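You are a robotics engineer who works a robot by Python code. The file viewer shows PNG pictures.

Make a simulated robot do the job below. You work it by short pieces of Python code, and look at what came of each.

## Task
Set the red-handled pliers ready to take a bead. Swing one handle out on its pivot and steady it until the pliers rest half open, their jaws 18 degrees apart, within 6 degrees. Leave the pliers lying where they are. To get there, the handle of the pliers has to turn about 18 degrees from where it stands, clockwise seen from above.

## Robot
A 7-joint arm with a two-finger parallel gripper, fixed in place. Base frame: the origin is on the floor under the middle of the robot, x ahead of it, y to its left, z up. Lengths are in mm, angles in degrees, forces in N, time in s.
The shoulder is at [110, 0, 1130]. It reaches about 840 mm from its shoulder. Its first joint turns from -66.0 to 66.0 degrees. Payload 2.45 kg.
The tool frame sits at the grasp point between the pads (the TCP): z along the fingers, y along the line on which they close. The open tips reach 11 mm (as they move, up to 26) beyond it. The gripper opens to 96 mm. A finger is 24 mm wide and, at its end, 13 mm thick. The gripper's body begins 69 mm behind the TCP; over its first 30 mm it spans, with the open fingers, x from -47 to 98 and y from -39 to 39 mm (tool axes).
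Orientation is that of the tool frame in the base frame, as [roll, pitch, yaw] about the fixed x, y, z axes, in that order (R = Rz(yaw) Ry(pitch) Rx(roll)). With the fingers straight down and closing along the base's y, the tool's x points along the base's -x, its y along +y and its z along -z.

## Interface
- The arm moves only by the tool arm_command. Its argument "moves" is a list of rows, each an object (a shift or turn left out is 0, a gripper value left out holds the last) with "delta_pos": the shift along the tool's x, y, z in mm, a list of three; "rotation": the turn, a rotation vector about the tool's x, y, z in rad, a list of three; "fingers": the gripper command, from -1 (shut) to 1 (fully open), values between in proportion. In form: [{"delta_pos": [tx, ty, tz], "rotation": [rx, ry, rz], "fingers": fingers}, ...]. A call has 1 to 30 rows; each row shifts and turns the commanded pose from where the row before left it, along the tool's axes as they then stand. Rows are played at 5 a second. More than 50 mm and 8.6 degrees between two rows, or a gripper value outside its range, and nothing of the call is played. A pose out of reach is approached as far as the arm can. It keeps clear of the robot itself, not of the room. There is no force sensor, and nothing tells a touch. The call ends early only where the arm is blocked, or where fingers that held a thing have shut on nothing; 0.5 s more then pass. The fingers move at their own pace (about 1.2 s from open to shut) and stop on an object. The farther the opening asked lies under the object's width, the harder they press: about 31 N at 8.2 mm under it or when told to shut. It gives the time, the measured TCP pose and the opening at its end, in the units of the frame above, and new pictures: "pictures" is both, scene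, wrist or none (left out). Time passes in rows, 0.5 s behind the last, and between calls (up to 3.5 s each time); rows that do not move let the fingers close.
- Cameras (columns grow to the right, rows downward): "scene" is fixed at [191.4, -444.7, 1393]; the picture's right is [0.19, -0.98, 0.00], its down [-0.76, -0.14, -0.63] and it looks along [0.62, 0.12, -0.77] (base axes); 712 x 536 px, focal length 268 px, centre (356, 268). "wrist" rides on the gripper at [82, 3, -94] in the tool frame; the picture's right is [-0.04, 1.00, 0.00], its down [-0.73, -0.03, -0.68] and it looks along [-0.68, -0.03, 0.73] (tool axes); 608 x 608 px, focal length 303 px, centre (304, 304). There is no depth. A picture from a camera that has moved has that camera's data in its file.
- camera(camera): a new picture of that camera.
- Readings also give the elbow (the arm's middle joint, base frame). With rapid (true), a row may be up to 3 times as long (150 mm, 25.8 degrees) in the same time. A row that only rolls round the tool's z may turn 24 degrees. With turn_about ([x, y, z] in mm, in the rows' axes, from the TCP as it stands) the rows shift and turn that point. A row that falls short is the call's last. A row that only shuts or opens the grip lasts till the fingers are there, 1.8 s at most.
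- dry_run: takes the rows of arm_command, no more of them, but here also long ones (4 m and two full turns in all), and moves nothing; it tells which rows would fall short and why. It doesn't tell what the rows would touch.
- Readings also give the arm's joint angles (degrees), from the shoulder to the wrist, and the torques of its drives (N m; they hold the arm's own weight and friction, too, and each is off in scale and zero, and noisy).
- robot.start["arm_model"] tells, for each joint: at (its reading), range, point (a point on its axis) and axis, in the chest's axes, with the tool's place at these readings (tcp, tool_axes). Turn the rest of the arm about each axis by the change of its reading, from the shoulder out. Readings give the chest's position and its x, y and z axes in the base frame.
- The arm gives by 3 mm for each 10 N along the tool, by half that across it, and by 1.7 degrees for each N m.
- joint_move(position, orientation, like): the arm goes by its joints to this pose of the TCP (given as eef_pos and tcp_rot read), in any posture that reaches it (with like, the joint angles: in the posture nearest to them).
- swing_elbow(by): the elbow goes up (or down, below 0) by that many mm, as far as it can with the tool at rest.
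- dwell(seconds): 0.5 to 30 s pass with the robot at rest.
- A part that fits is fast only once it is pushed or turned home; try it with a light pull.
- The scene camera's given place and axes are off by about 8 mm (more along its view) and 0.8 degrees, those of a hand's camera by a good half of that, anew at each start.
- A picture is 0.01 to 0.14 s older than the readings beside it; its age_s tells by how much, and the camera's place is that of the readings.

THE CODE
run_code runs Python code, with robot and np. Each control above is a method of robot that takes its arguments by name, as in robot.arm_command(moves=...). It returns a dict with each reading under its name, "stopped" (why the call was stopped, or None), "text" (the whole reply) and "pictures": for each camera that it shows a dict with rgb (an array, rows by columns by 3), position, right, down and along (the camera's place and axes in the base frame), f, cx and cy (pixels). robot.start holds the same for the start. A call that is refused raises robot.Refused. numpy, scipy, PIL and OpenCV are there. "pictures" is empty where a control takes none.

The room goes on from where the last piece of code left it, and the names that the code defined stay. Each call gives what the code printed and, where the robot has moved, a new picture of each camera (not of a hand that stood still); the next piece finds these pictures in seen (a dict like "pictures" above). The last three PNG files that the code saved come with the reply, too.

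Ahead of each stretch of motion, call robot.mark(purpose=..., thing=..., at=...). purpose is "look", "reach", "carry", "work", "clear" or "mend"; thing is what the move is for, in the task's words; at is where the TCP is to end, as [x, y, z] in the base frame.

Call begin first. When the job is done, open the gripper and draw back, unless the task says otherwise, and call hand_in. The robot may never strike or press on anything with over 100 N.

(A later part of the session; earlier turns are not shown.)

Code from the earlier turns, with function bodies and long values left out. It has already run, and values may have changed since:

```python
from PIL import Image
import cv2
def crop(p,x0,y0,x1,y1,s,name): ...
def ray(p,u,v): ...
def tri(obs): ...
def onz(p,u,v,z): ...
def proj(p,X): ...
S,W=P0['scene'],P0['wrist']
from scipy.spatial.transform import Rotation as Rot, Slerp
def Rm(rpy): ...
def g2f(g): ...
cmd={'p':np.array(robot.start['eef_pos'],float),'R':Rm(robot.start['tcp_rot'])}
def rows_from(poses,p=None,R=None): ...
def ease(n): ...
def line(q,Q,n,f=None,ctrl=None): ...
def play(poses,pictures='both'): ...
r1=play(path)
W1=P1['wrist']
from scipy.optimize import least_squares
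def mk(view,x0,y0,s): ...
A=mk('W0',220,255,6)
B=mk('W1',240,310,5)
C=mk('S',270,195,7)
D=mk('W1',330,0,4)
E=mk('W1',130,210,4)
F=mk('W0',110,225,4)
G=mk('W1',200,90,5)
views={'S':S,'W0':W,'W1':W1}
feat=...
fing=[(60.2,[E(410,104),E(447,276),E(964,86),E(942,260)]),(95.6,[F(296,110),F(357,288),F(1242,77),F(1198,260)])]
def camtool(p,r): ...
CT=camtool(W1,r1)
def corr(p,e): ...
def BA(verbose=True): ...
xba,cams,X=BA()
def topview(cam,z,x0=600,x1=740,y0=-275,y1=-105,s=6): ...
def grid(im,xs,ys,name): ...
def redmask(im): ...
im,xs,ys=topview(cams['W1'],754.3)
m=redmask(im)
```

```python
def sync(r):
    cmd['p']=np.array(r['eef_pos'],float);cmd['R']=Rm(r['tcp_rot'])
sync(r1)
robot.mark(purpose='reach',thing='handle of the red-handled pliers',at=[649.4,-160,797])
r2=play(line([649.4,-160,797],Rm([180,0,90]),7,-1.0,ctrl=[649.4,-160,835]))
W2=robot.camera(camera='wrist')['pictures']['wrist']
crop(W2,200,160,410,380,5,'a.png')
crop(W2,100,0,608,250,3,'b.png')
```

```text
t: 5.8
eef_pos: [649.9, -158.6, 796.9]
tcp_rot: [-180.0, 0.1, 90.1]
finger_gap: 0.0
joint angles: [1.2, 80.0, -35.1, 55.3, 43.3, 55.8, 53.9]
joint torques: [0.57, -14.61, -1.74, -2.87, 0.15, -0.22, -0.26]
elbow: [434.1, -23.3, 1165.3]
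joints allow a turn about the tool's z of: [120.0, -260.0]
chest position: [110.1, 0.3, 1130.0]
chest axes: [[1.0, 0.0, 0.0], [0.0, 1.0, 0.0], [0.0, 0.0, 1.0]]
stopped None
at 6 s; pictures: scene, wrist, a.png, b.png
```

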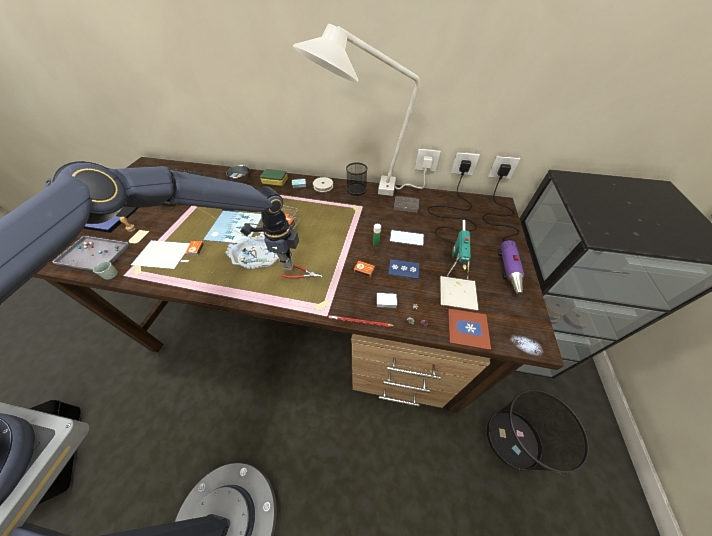

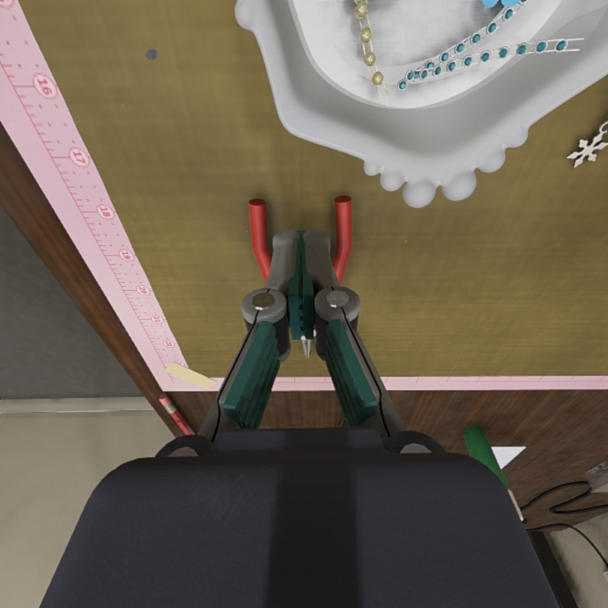

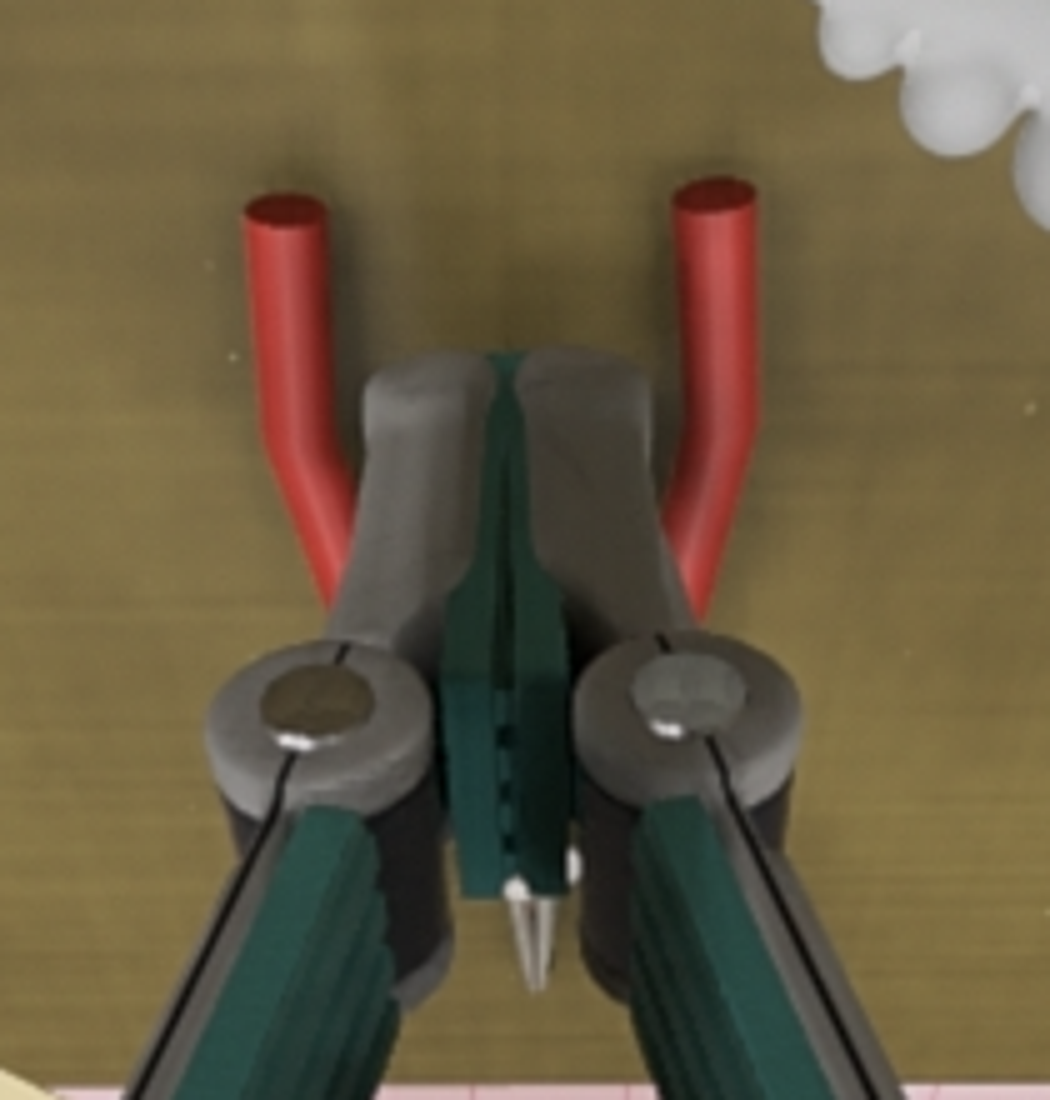

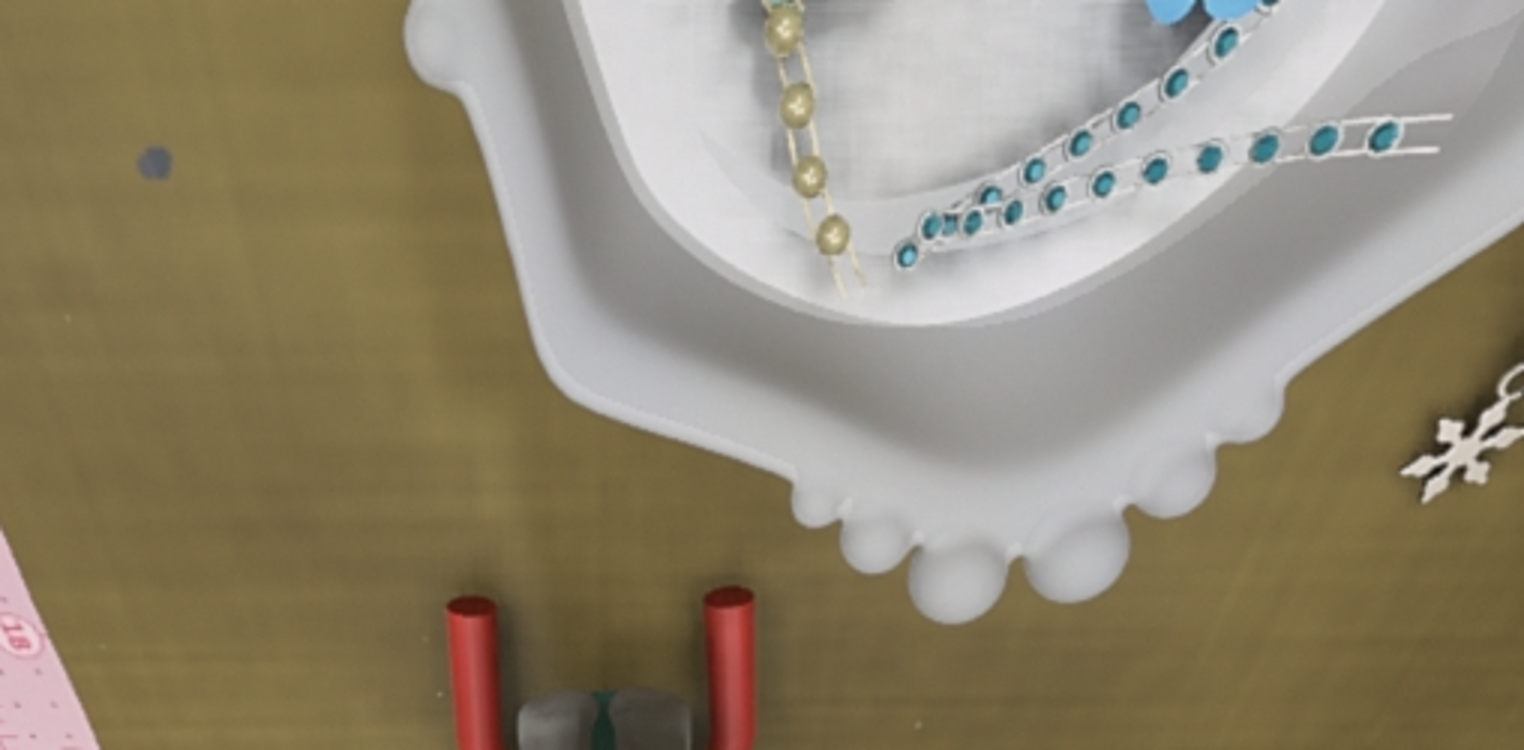

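```python
views['W2']=W2
H=mk('W2',200,160,5);I=mk('W2',100,0,3)
feat['en'].append(H(286,210));feat['ef'].append(H(714,195));feat['tip'].append(H(538,992))
feat['pend'].append(I(1463,451))
feat['d1']=[G(283,497),H(233,357)];feat['d2']=[G(893,543),H(1029,408)];feat['d3']=[G(268,422),H(210,265)]
feat['spot']=[('W1',194.5,55),I(155,163)]
feat['ball']=[D(199,613),I(957,578)];feat['ball2']=[D(311,586),I(1077,554)];feat['ball3']=[D(120,572),I(875,540)]
feat['t1']=[D(147,306),I(906,256)];feat['t2']=[D(546,196),I(1384,136)];feat['g1']=[D(77,286),I(832,235)]
fing.append((0.0,[H(505,353)]))
xba,cams,X=BA(False)
for n in ['en','ef','tip','pivot','d1','d2','d3','spot','pend','ball','ball2','ball3','c1']: print(n,X[n])
ct=corr(CT,xba[6:12]);print(ct)
for uv in [H(363,405),H(650,390)]:
    o,d=ray(ct,*uv[1:]);print(o+d*(11-o[0])/d[0])
print(camtool(W2,r2)['position'])
```

```text
cost 15.557062710461846 263 scene [ 0.79  5.16  1.19 -0.06  0.37  0.18] wrist [ 0.81  3.15  1.14 -0.1  -0.02  0.01] [0.43 2.83 3.02 0.15 0.15 0.13] fing [11.88 22.88 10.84 25.43] [0.21 4.17 4.15 4.26]
en [ 629.73 -140.49  753.97]
ef [ 669.72 -140.52  754.24]
tip [ 649.33 -260.99  754.36]
pivot [ 649.31 -231.5   756.14]
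d1 [ 621.34 -157.5   750.44]
d2 [ 705.25 -167.92  748.72]
d3 [ 620.54 -147.91  749.27]
spot [599.13 -85.94 749.81]
pend [ 773.73 -124.71  750.85]
ball [ 696.99 -130.35  774.17]
ball2 [ 711.48 -127.53  774.64]
ball3 [ 685.39 -124.65  774.9 ]
c1 [ 698.16 -456.19  748.13]
{'position': array([ 78.59,   4.44, -93.73]), 'right': array([-0.04,  1.  ,  0.  ]), 'down': array([-0.73, -0.03, -0.68]), 'along': array([-0.68, -0.03,  0.73]), 'f': 302.7, 'cx': 304.0, 'cy': 304.0}
[ 11.   -12.16  19.07]
[11.   12.33 19.78]
[ 81.43   3.84 -92.24]
at 6 s; pictures: none, as the robot has not moved
```

```python
sync(r2)
robot.mark(purpose='reach',thing='handle of the red-handled pliers',at=[649.7,-160.5,777.4])
r3=play(line([649.7,-160.5,777.4],cmd['R'],4,-1.0))
W3=robot.camera(camera='wrist')['pictures']['wrist']
crop(W3,200,180,410,400,5,'a.png')
print(camtool(W3,r3)['position'])
c3=corr(W3,xba[6:12])
for n in ['en','ef','tip','d1','d2']: print(n,(proj(c3,X[n])-[200,180])*5)
```

```text
t: 6.9
eef_pos: [650.6, -162.2, 777.7]
tcp_rot: [-180.0, 0.1, 90.1]
finger_gap: 0.0
joint angles: [2.3, 82.9, -34.6, 52.5, 43.4, 55.1, 54.4]
joint torques: [0.83, -13.49, -1.59, -2.96, 0.12, -0.29, -0.23]
elbow: [433.5, -28.0, 1145.8]
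joints allow a turn about the tool's z of: [120.0, -260.0]
chest position: [110.1, 0.3, 1130.0]
chest axes: [[1.0, 0.0, 0.0], [0.0, 1.0, 0.0], [0.0, 0.0, 1.0]]
stopped None
[ 82.73   4.44 -92.44]
en [238.9  183.46]
ef [720.06 167.71]
tip [526.6  997.23]
d1 [184.68 339.05]
d2 [1068.15  392.86]
at 7 s; pictures: scene, wrist, a.png
```

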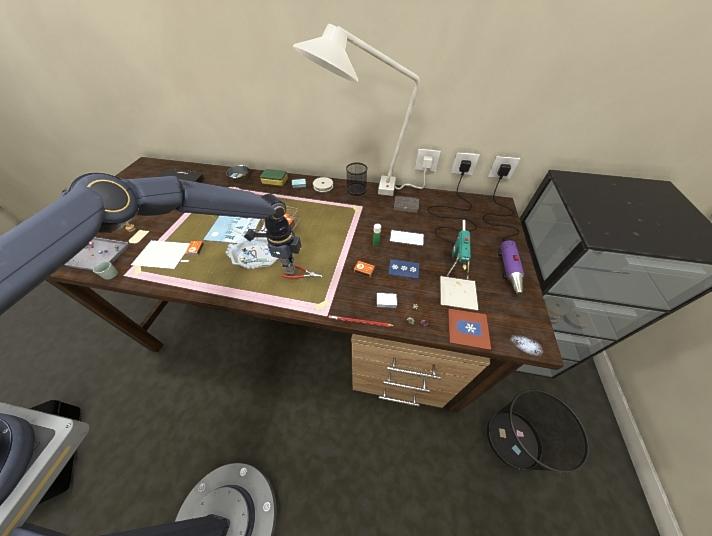

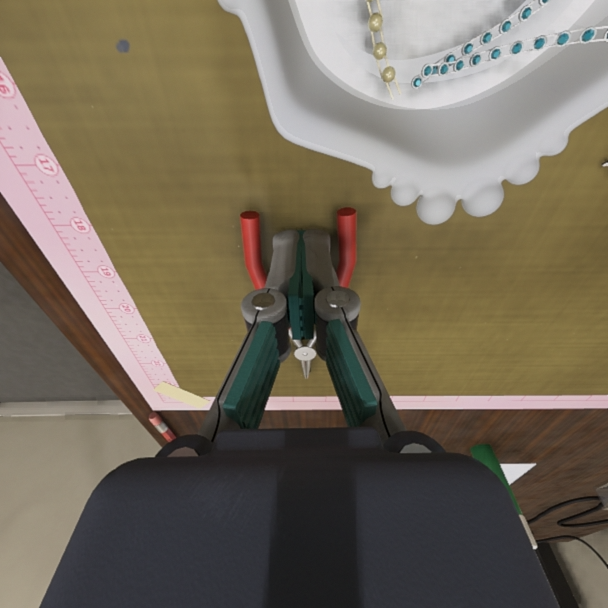

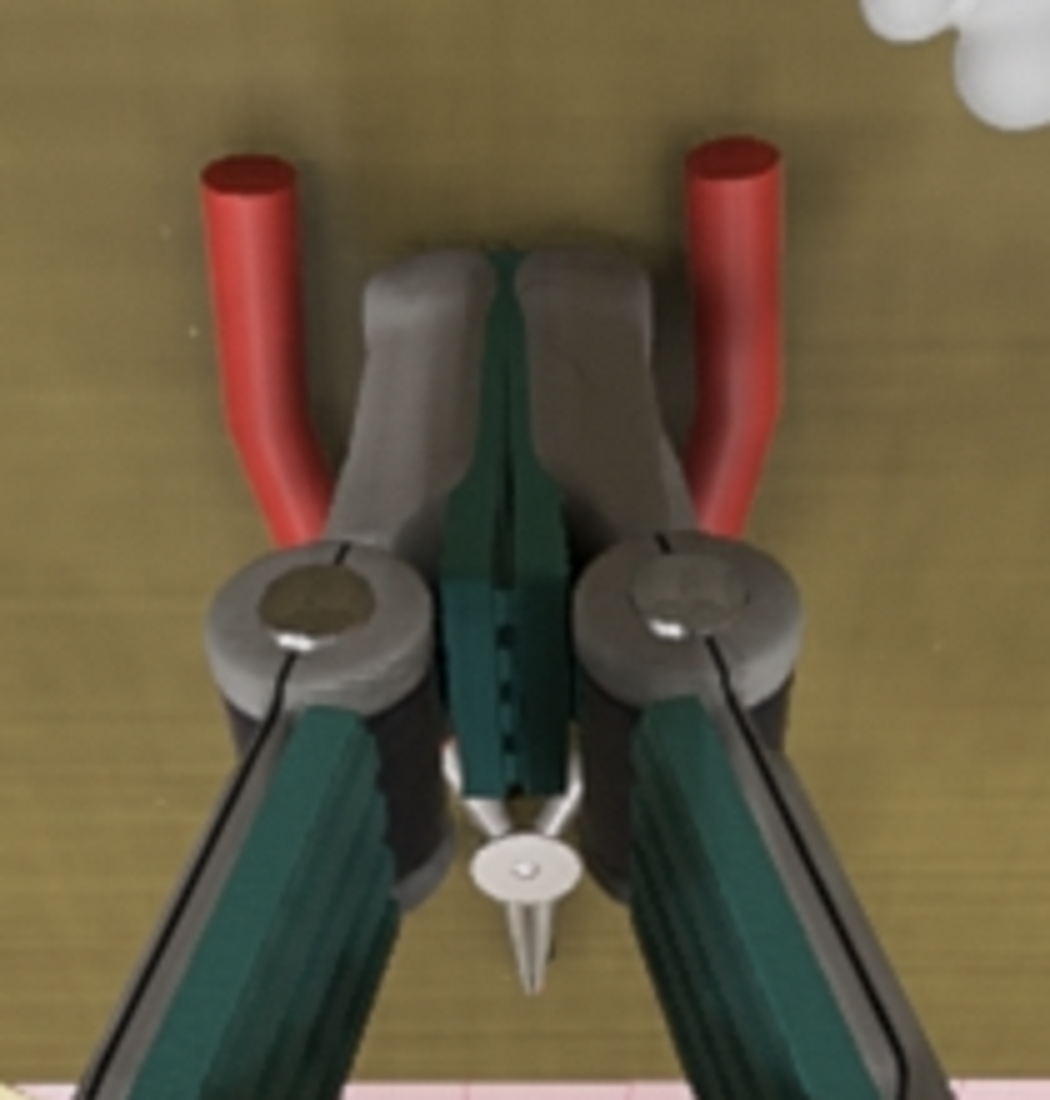

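```python
J=mk('W3',200,180,5);views['W3']=W3
for n,o in dict(en=J(249,175),ef=J(733,158),tip=J(534,995),pivot=J(526,869),d1=J(194,331),d3=J(165,232),spot=('W3',123.5,46.3)).items(): feat[n].append(o)
xba,cams,X=BA(False)
for n in ['en','ef','tip','pivot','d1','d3','spot']: print(n,X[n])
ct=corr(CT,xba[6:12])
def tcp_of(c):
    Mb=np.stack([c['right'],c['down'],c['along']],1);Mt=np.stack([ct['right'],ct['down'],ct['along']],1)
    R=Mb@np.linalg.inv(Mt);return c['position']-R@ct['position'],Rot.from_matrix(R).as_euler('xyz',degrees=True)
for k in ['W1','W2','W3']: print(k,*tcp_of(cams[k]))
# half-opening model: inner edge of one handle in the pliers' frame (lateral, along from pivot)
edge=np.array([[12.9,42],[17.9,67.5],[16.0,91]])
def halfgap(th,L,hw=10.5):
    a=np.radians(th/2);e=edge@np.array([[np.cos(a),-np.sin(a)],[np.sin(a),np.cos(a)]])
    return np.interp(np.linspace(L-hw,L+hw,30),e[:,1],e[:,0]).min()
for th in (0,6,12,15,18,21,24): print(th,[round(2*halfgap(th,70-2.5*th/18)-2*t,1) for t in (11,13)])
```

```text
cost 17.863339862015742 283 scene [ 0.81  5.13  1.15 -0.05  0.36  0.2 ] wrist [ 0.72  3.22  1.14 -0.08  0.02  0.03] [0.42 2.85 3.04 0.14 0.15 0.13] fing [11.87 22.85 10.81 25.41] [0.21 4.19 4.17 4.28]
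en [ 630.04 -140.23  753.92]
ef [ 670.09 -140.27  754.1 ]
tip [ 649.68 -260.69  754.41]
pivot [ 649.69 -231.24  755.97]
d1 [ 621.57 -157.44  749.95]
d3 [ 620.84 -147.55  749.42]
spot [599.31 -85.7  749.49]
W1 [ 653.73 -154.5   860.27] [-179.84   -0.19   90.23]
W2 [ 650.41 -158.16  796.61] [179.84  -0.05  90.2 ]
W3 [ 650.99 -161.22  777.43] [179.97  -0.1   90.2 ]
0 [np.float64(10.7), np.float64(6.7)]
6 [np.float64(16.9), np.float64(12.9)]
12 [np.float64(23.1), np.float64(19.1)]
15 [np.float64(26.3), np.float64(22.3)]
18 [np.float64(29.5), np.float64(25.5)]
21 [np.float64(32.6), np.float64(28.6)]
24 [np.float64(35.9), np.float64(31.9)]
at 7 s; pictures: none, as the robot has not moved
```

```python
cmd['p']=np.array([651.0,-161.2,777.4]);cmd['R']=Rm([180,0,90.15])
piv=X['pivot'][:2].copy()
def pose(th):
    a=np.radians(0.25+th/2);L=70-3*th/18
    return np.array([piv[0]+L*np.sin(a),piv[1]+L*np.cos(a),776.6]),Rm([180,0,90-np.degrees(a)])
gs=[12.5,16.5,20.5,24.5,28.5,28.5];ths=[2.2,3.2,6.5,10.4,14.2,18]
path=[(*pose(t),g2f(g)) for t,g in zip(ths,gs)]
robot.mark(purpose='work',thing='handle of the red-handled pliers',at=[float(a) for a in path[-1][0]])
r4=play(path)
W4=robot.camera(camera='wrist')['pictures']['wrist']
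crop(W4,180,180,430,410,4,'a.png')
c4=corr(W4,xba[6:12])
im,xs,ys=topview(c4,754.1);grid(im,xs,ys,'b.png')
```

```text
t: 8.4
eef_pos: [660.3, -164.3, 778.3]
tcp_rot: [180.0, 0.1, 80.5]
finger_gap: 29.0
joint angles: [3.1, 85.0, -36.4, 47.3, 44.2, 58.0, 65.4]
joint torques: [1.1, -10.96, -1.4, -2.43, 0.08, -0.36, -0.12]
elbow: [431.5, -34.7, 1138.0]
joints allow a turn about the tool's z of: [110.0, -260.0]
chest position: [110.0, 0.3, 1130.0]
chest axes: [[1.0, 0.0, 0.0001], [0.0, 1.0, 0.0], [-0.0001, 0.0, 1.0]]
stopped None
at 8 s; pictures: scene, wrist, a.png, b.png
```

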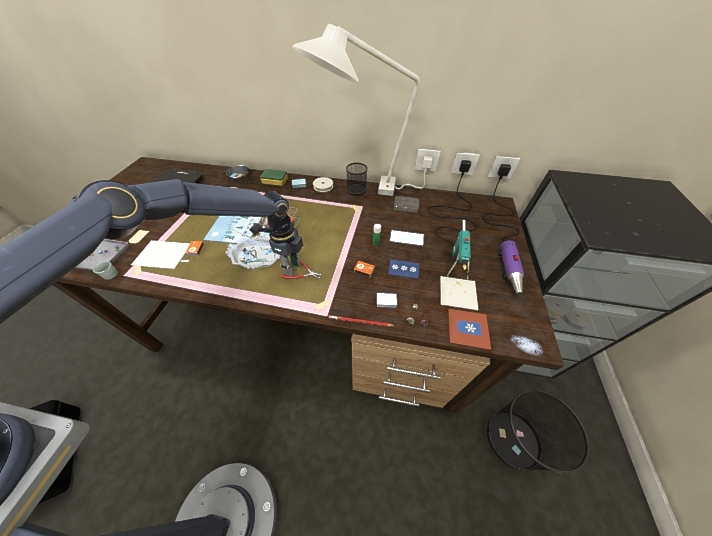

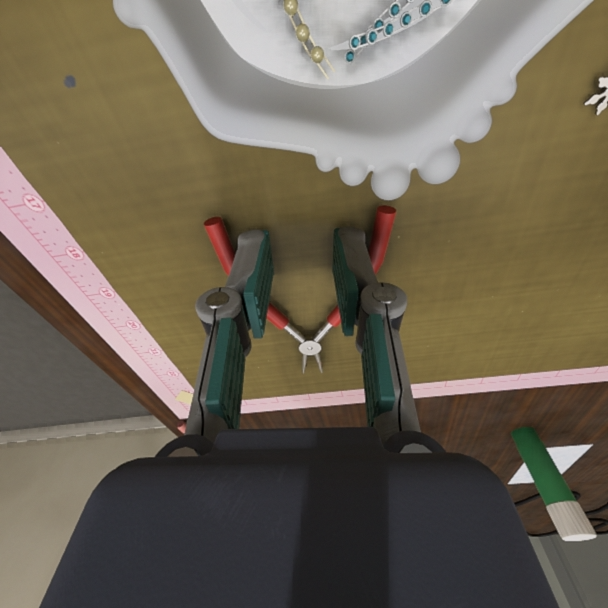

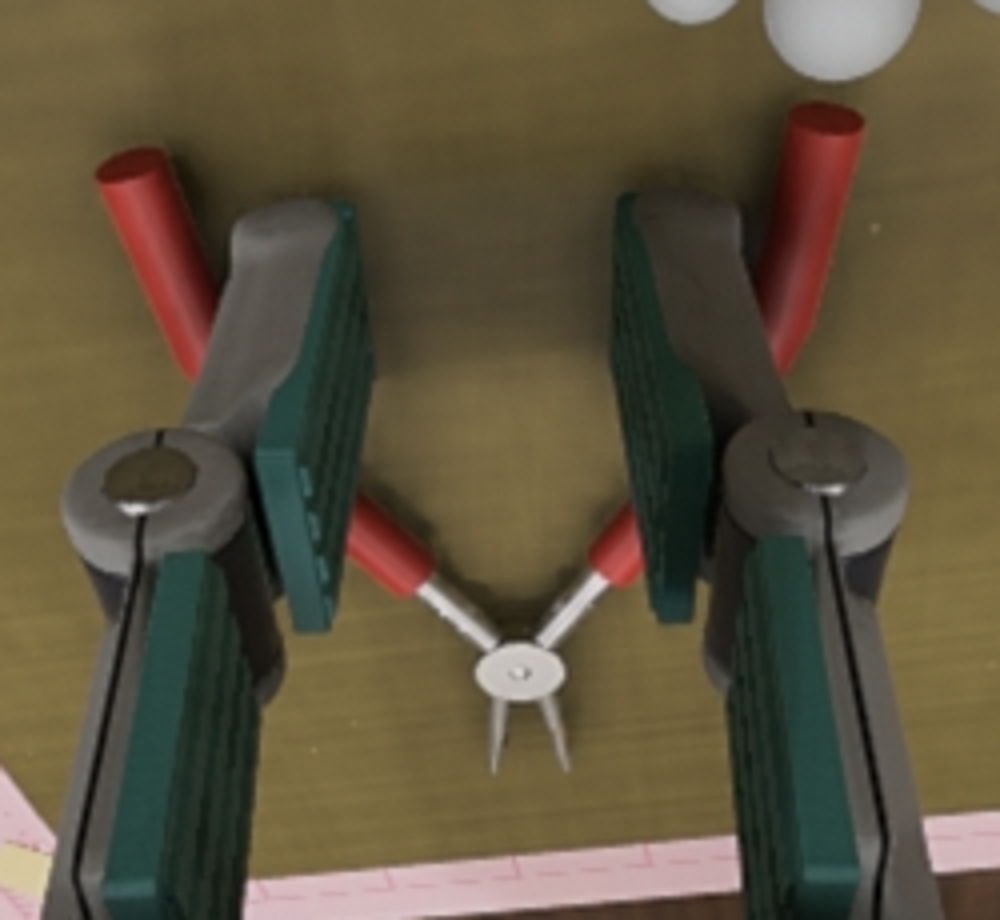

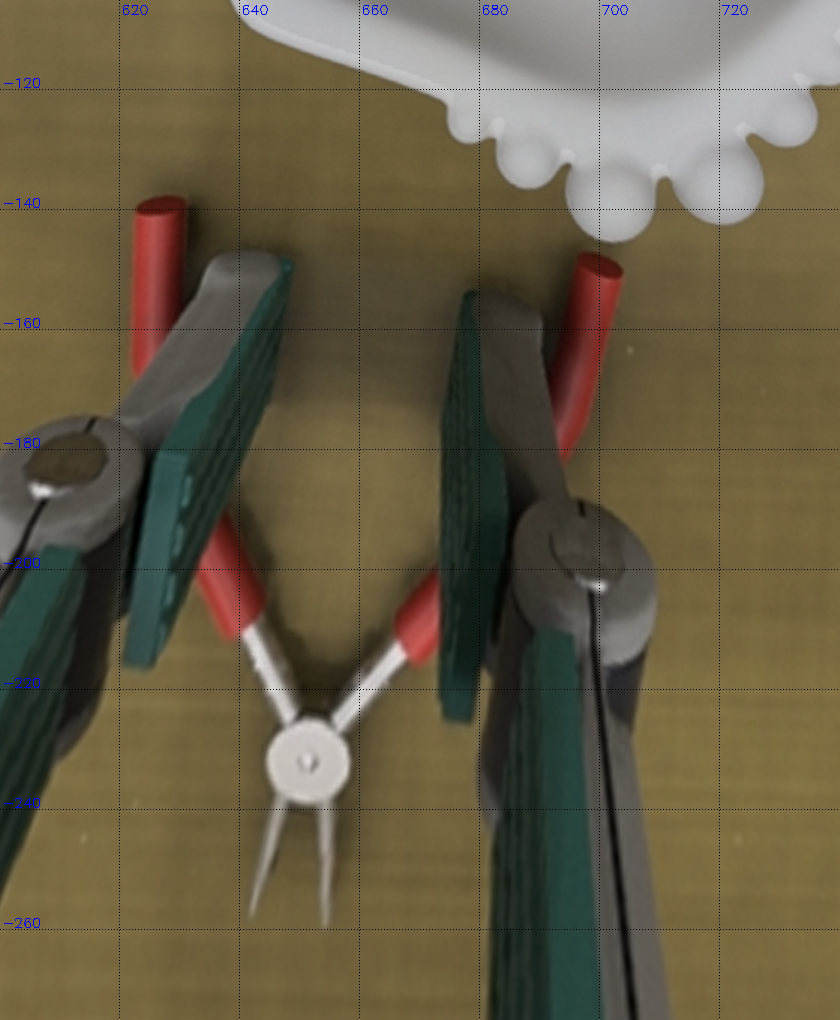

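```python
K=mk('W4',180,180,4);views['W4']=W4
for n,o in dict(d2=K(875,228),spot=('W4',70,81),ball=('W4',390.5,181),ball3=('W4',352.7,172.5),t1=('W4',350.3,56.7),g1=('W4',317.3,54.3),p1=('W4',593.5,444.5),glue=('W4',579,537)).items(): feat[n].append(o)
xba,cams,X=BA(False);print(*tcp_of(cams['W4']))
def hang(en,ef,pv):
    a=[np.degrees(np.arctan2(*(e-pv)[:2])) for e in (en,ef)]
    return np.array([a[0],a[1],a[1]-a[0],np.linalg.norm((en-pv)[:2]),np.linalg.norm((ef-pv)[:2])])
h0=hang(X['en'],X['ef'],X['pivot']);print(h0)
c=cams['W4']
en=onz(c,*K(131,166)[1:],754);ef=onz(c,*K(827,119)[1:],754);pv=onz(c,*K(520,673)[1:],756)
print(en,ef,pv,hang(en,ef,pv),hang(en,ef,pv)-h0)
t1=onz(c,*K(494,774)[1:],754.3);t2=onz(c,*K(568,772)[1:],754.3);print(t1,t2,np.linalg.norm(t1-t2))
```

```text
cost 22.570223910247673 305 scene [ 0.88  4.95  1.12 -0.06  0.34  0.21] wrist [ 0.64  3.29  1.2  -0.05  0.05  0.05] [0.39 2.86 3.05 0.14 0.14 0.13] fing [11.86 22.86 10.81 25.41] [0.2  4.22 4.2  4.31]
[ 660.78 -164.23  778.81] [179.82  -0.14  80.72]
[-12.2   12.62  24.83  93.09  93.2 ]
[ 626.85 -140.23  754.  ] [ 699.68 -150.04  754.  ] [ 651.65 -229.93  756.  ] [-15.45  31.01  46.46  93.07  93.22] [-3.25 18.38 21.64 -0.02  0.02]
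[ 641.84 -257.52  754.3 ] [ 654.19 -259.52  754.3 ] 12.510731128874504
at 8 s; pictures: none, as the robot has not moved
```

```python
p=cmd['p'].copy();R=cmd['R'];f=g2f(20)
robot.mark(purpose='clear',thing='red-handled pliers',at=[float(p[0]),float(p[1]),float(p[2]+130)])
path=[(p+[0,0,dz],R,f) for dz in (1,2,2.5,4,12,30)]+[(p+[0,0,dz],R,1.0) for dz in (55,80,102,118,127,130)]
r5=play(path)
W5=robot.camera(camera='wrist')['pictures']['wrist']
crop(W5,220,110,390,290,6,'a.png')
c5=corr(W5,xba[6:12])
im,xs,ys=topview(c5,754.1);grid(im,xs,ys,'b.png')
```

```text
t: 11.9
eef_pos: [659.6, -165.6, 906.7]
tcp_rot: [179.7, 0.1, 80.4]
finger_gap: 95.2
joint angles: [-0.5, 69.6, -40.8, 56.2, 41.9, 66.4, 63.6]
joint torques: [0.83, -13.86, -2.13, -3.33, 0.14, -0.08, -0.2]
elbow: [422.0, -18.1, 1219.5]
joints allow a turn about the tool's z of: [110.0, -270.0]
chest position: [110.1, 0.3, 1130.0]
chest axes: [[1.0, 0.0, 0.0], [0.0, 1.0, 0.0], [0.0, 0.0, 1.0]]
stopped None
at 12 s; pictures: scene, wrist, a.png, b.png
```

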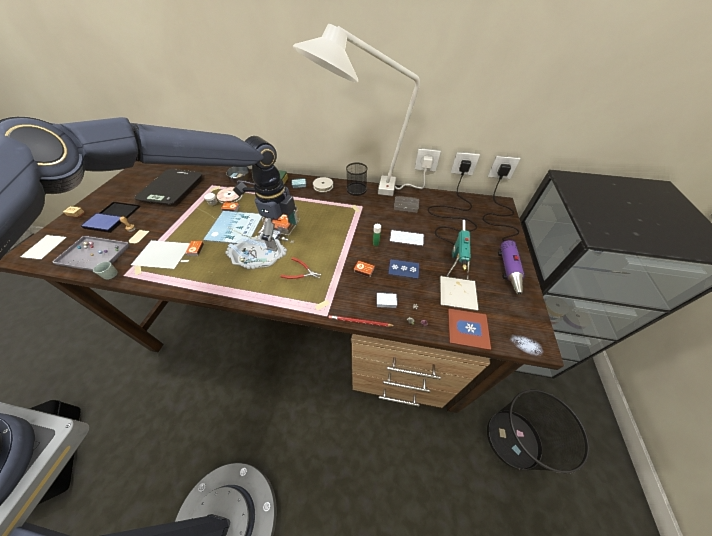

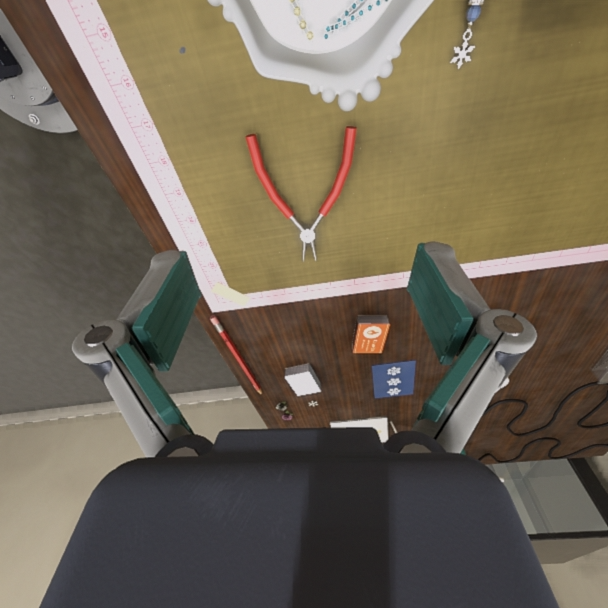

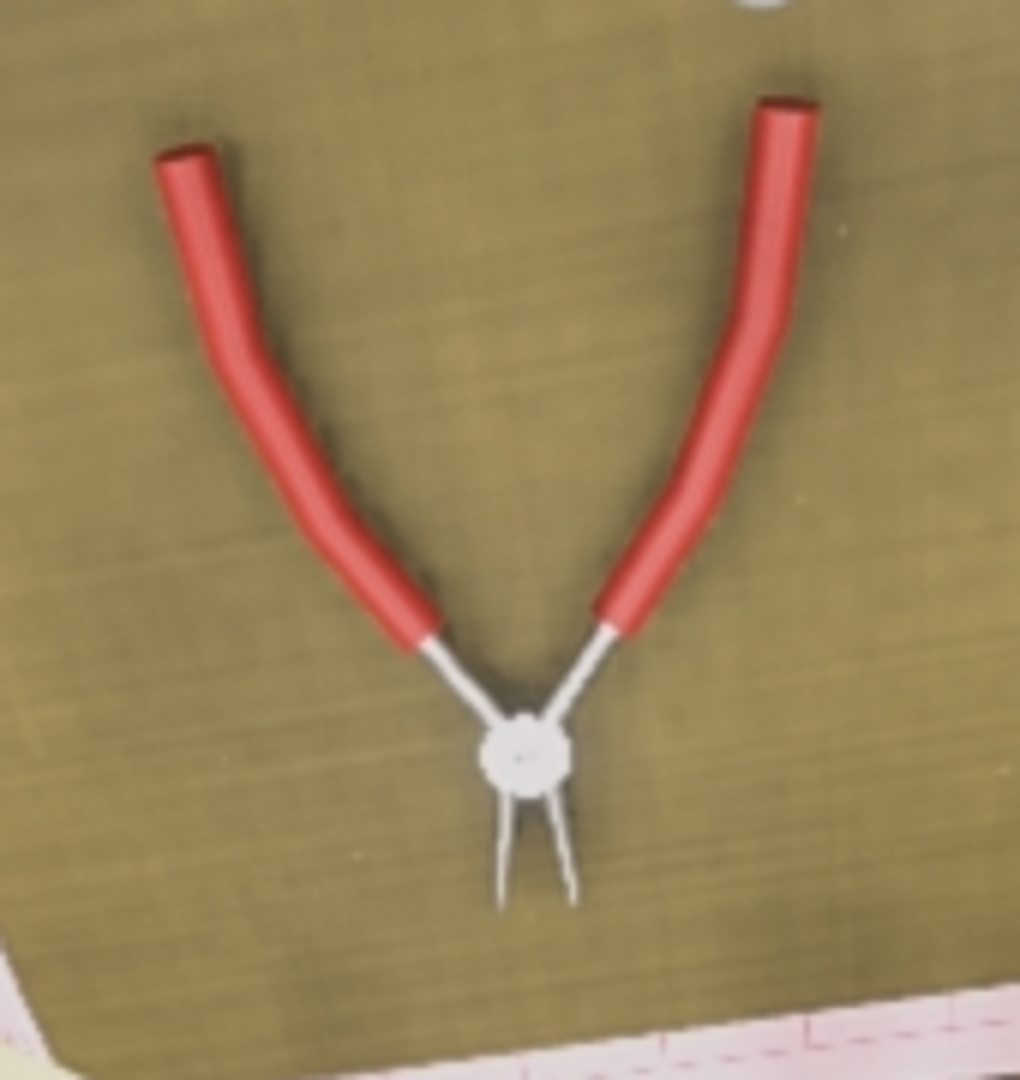

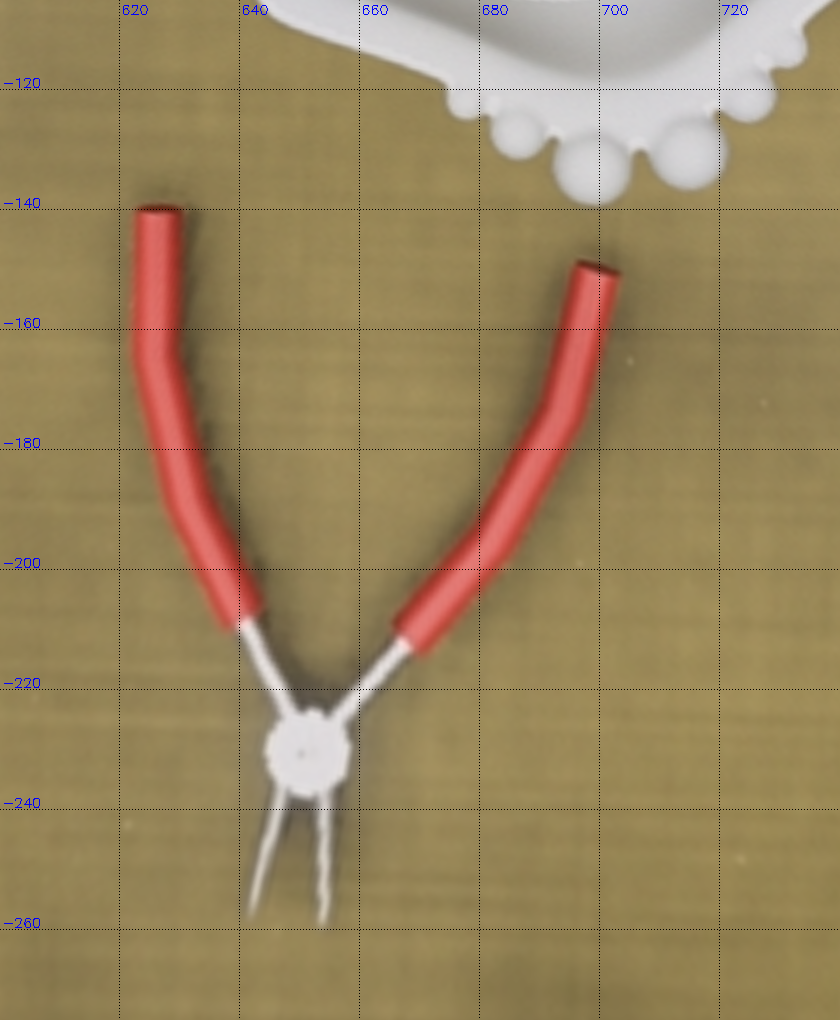

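```python
L=mk('W5',220,110,6)
en=onz(c5,*L(184,153)[1:],754);ef=onz(c5,*L(789,102)[1:],754);pv=onz(c5,*L(525,759)[1:],756)
print(hang(en,ef,pv)-h0,'pivot shift',pv-X['pivot'])
j=[onz(c5,*L(*u)[1:],754.3) for u in [(506,800),(501,908),(552,797),(575,906)]]
a=[np.degrees(np.arctan2(*(j[i]-j[i+1])[:2])) for i in (0,2)];print('jaw axes',a[0]-a[1])
print('dish ball predicted',proj(c5,X['ball']),'pendant',proj(c5,X['pend']))
```

```text
[-3.14 18.52 21.66  0.13  0.58] pivot shift [1.49 1.17 0.07]
jaw axes 13.641504729772727
dish ball predicted [348.28 101.46] pendant [462.89  55.31]
at 12 s; pictures: none, as the robot has not moved
```

Request:
hand_in()

```text
Handed in.
```

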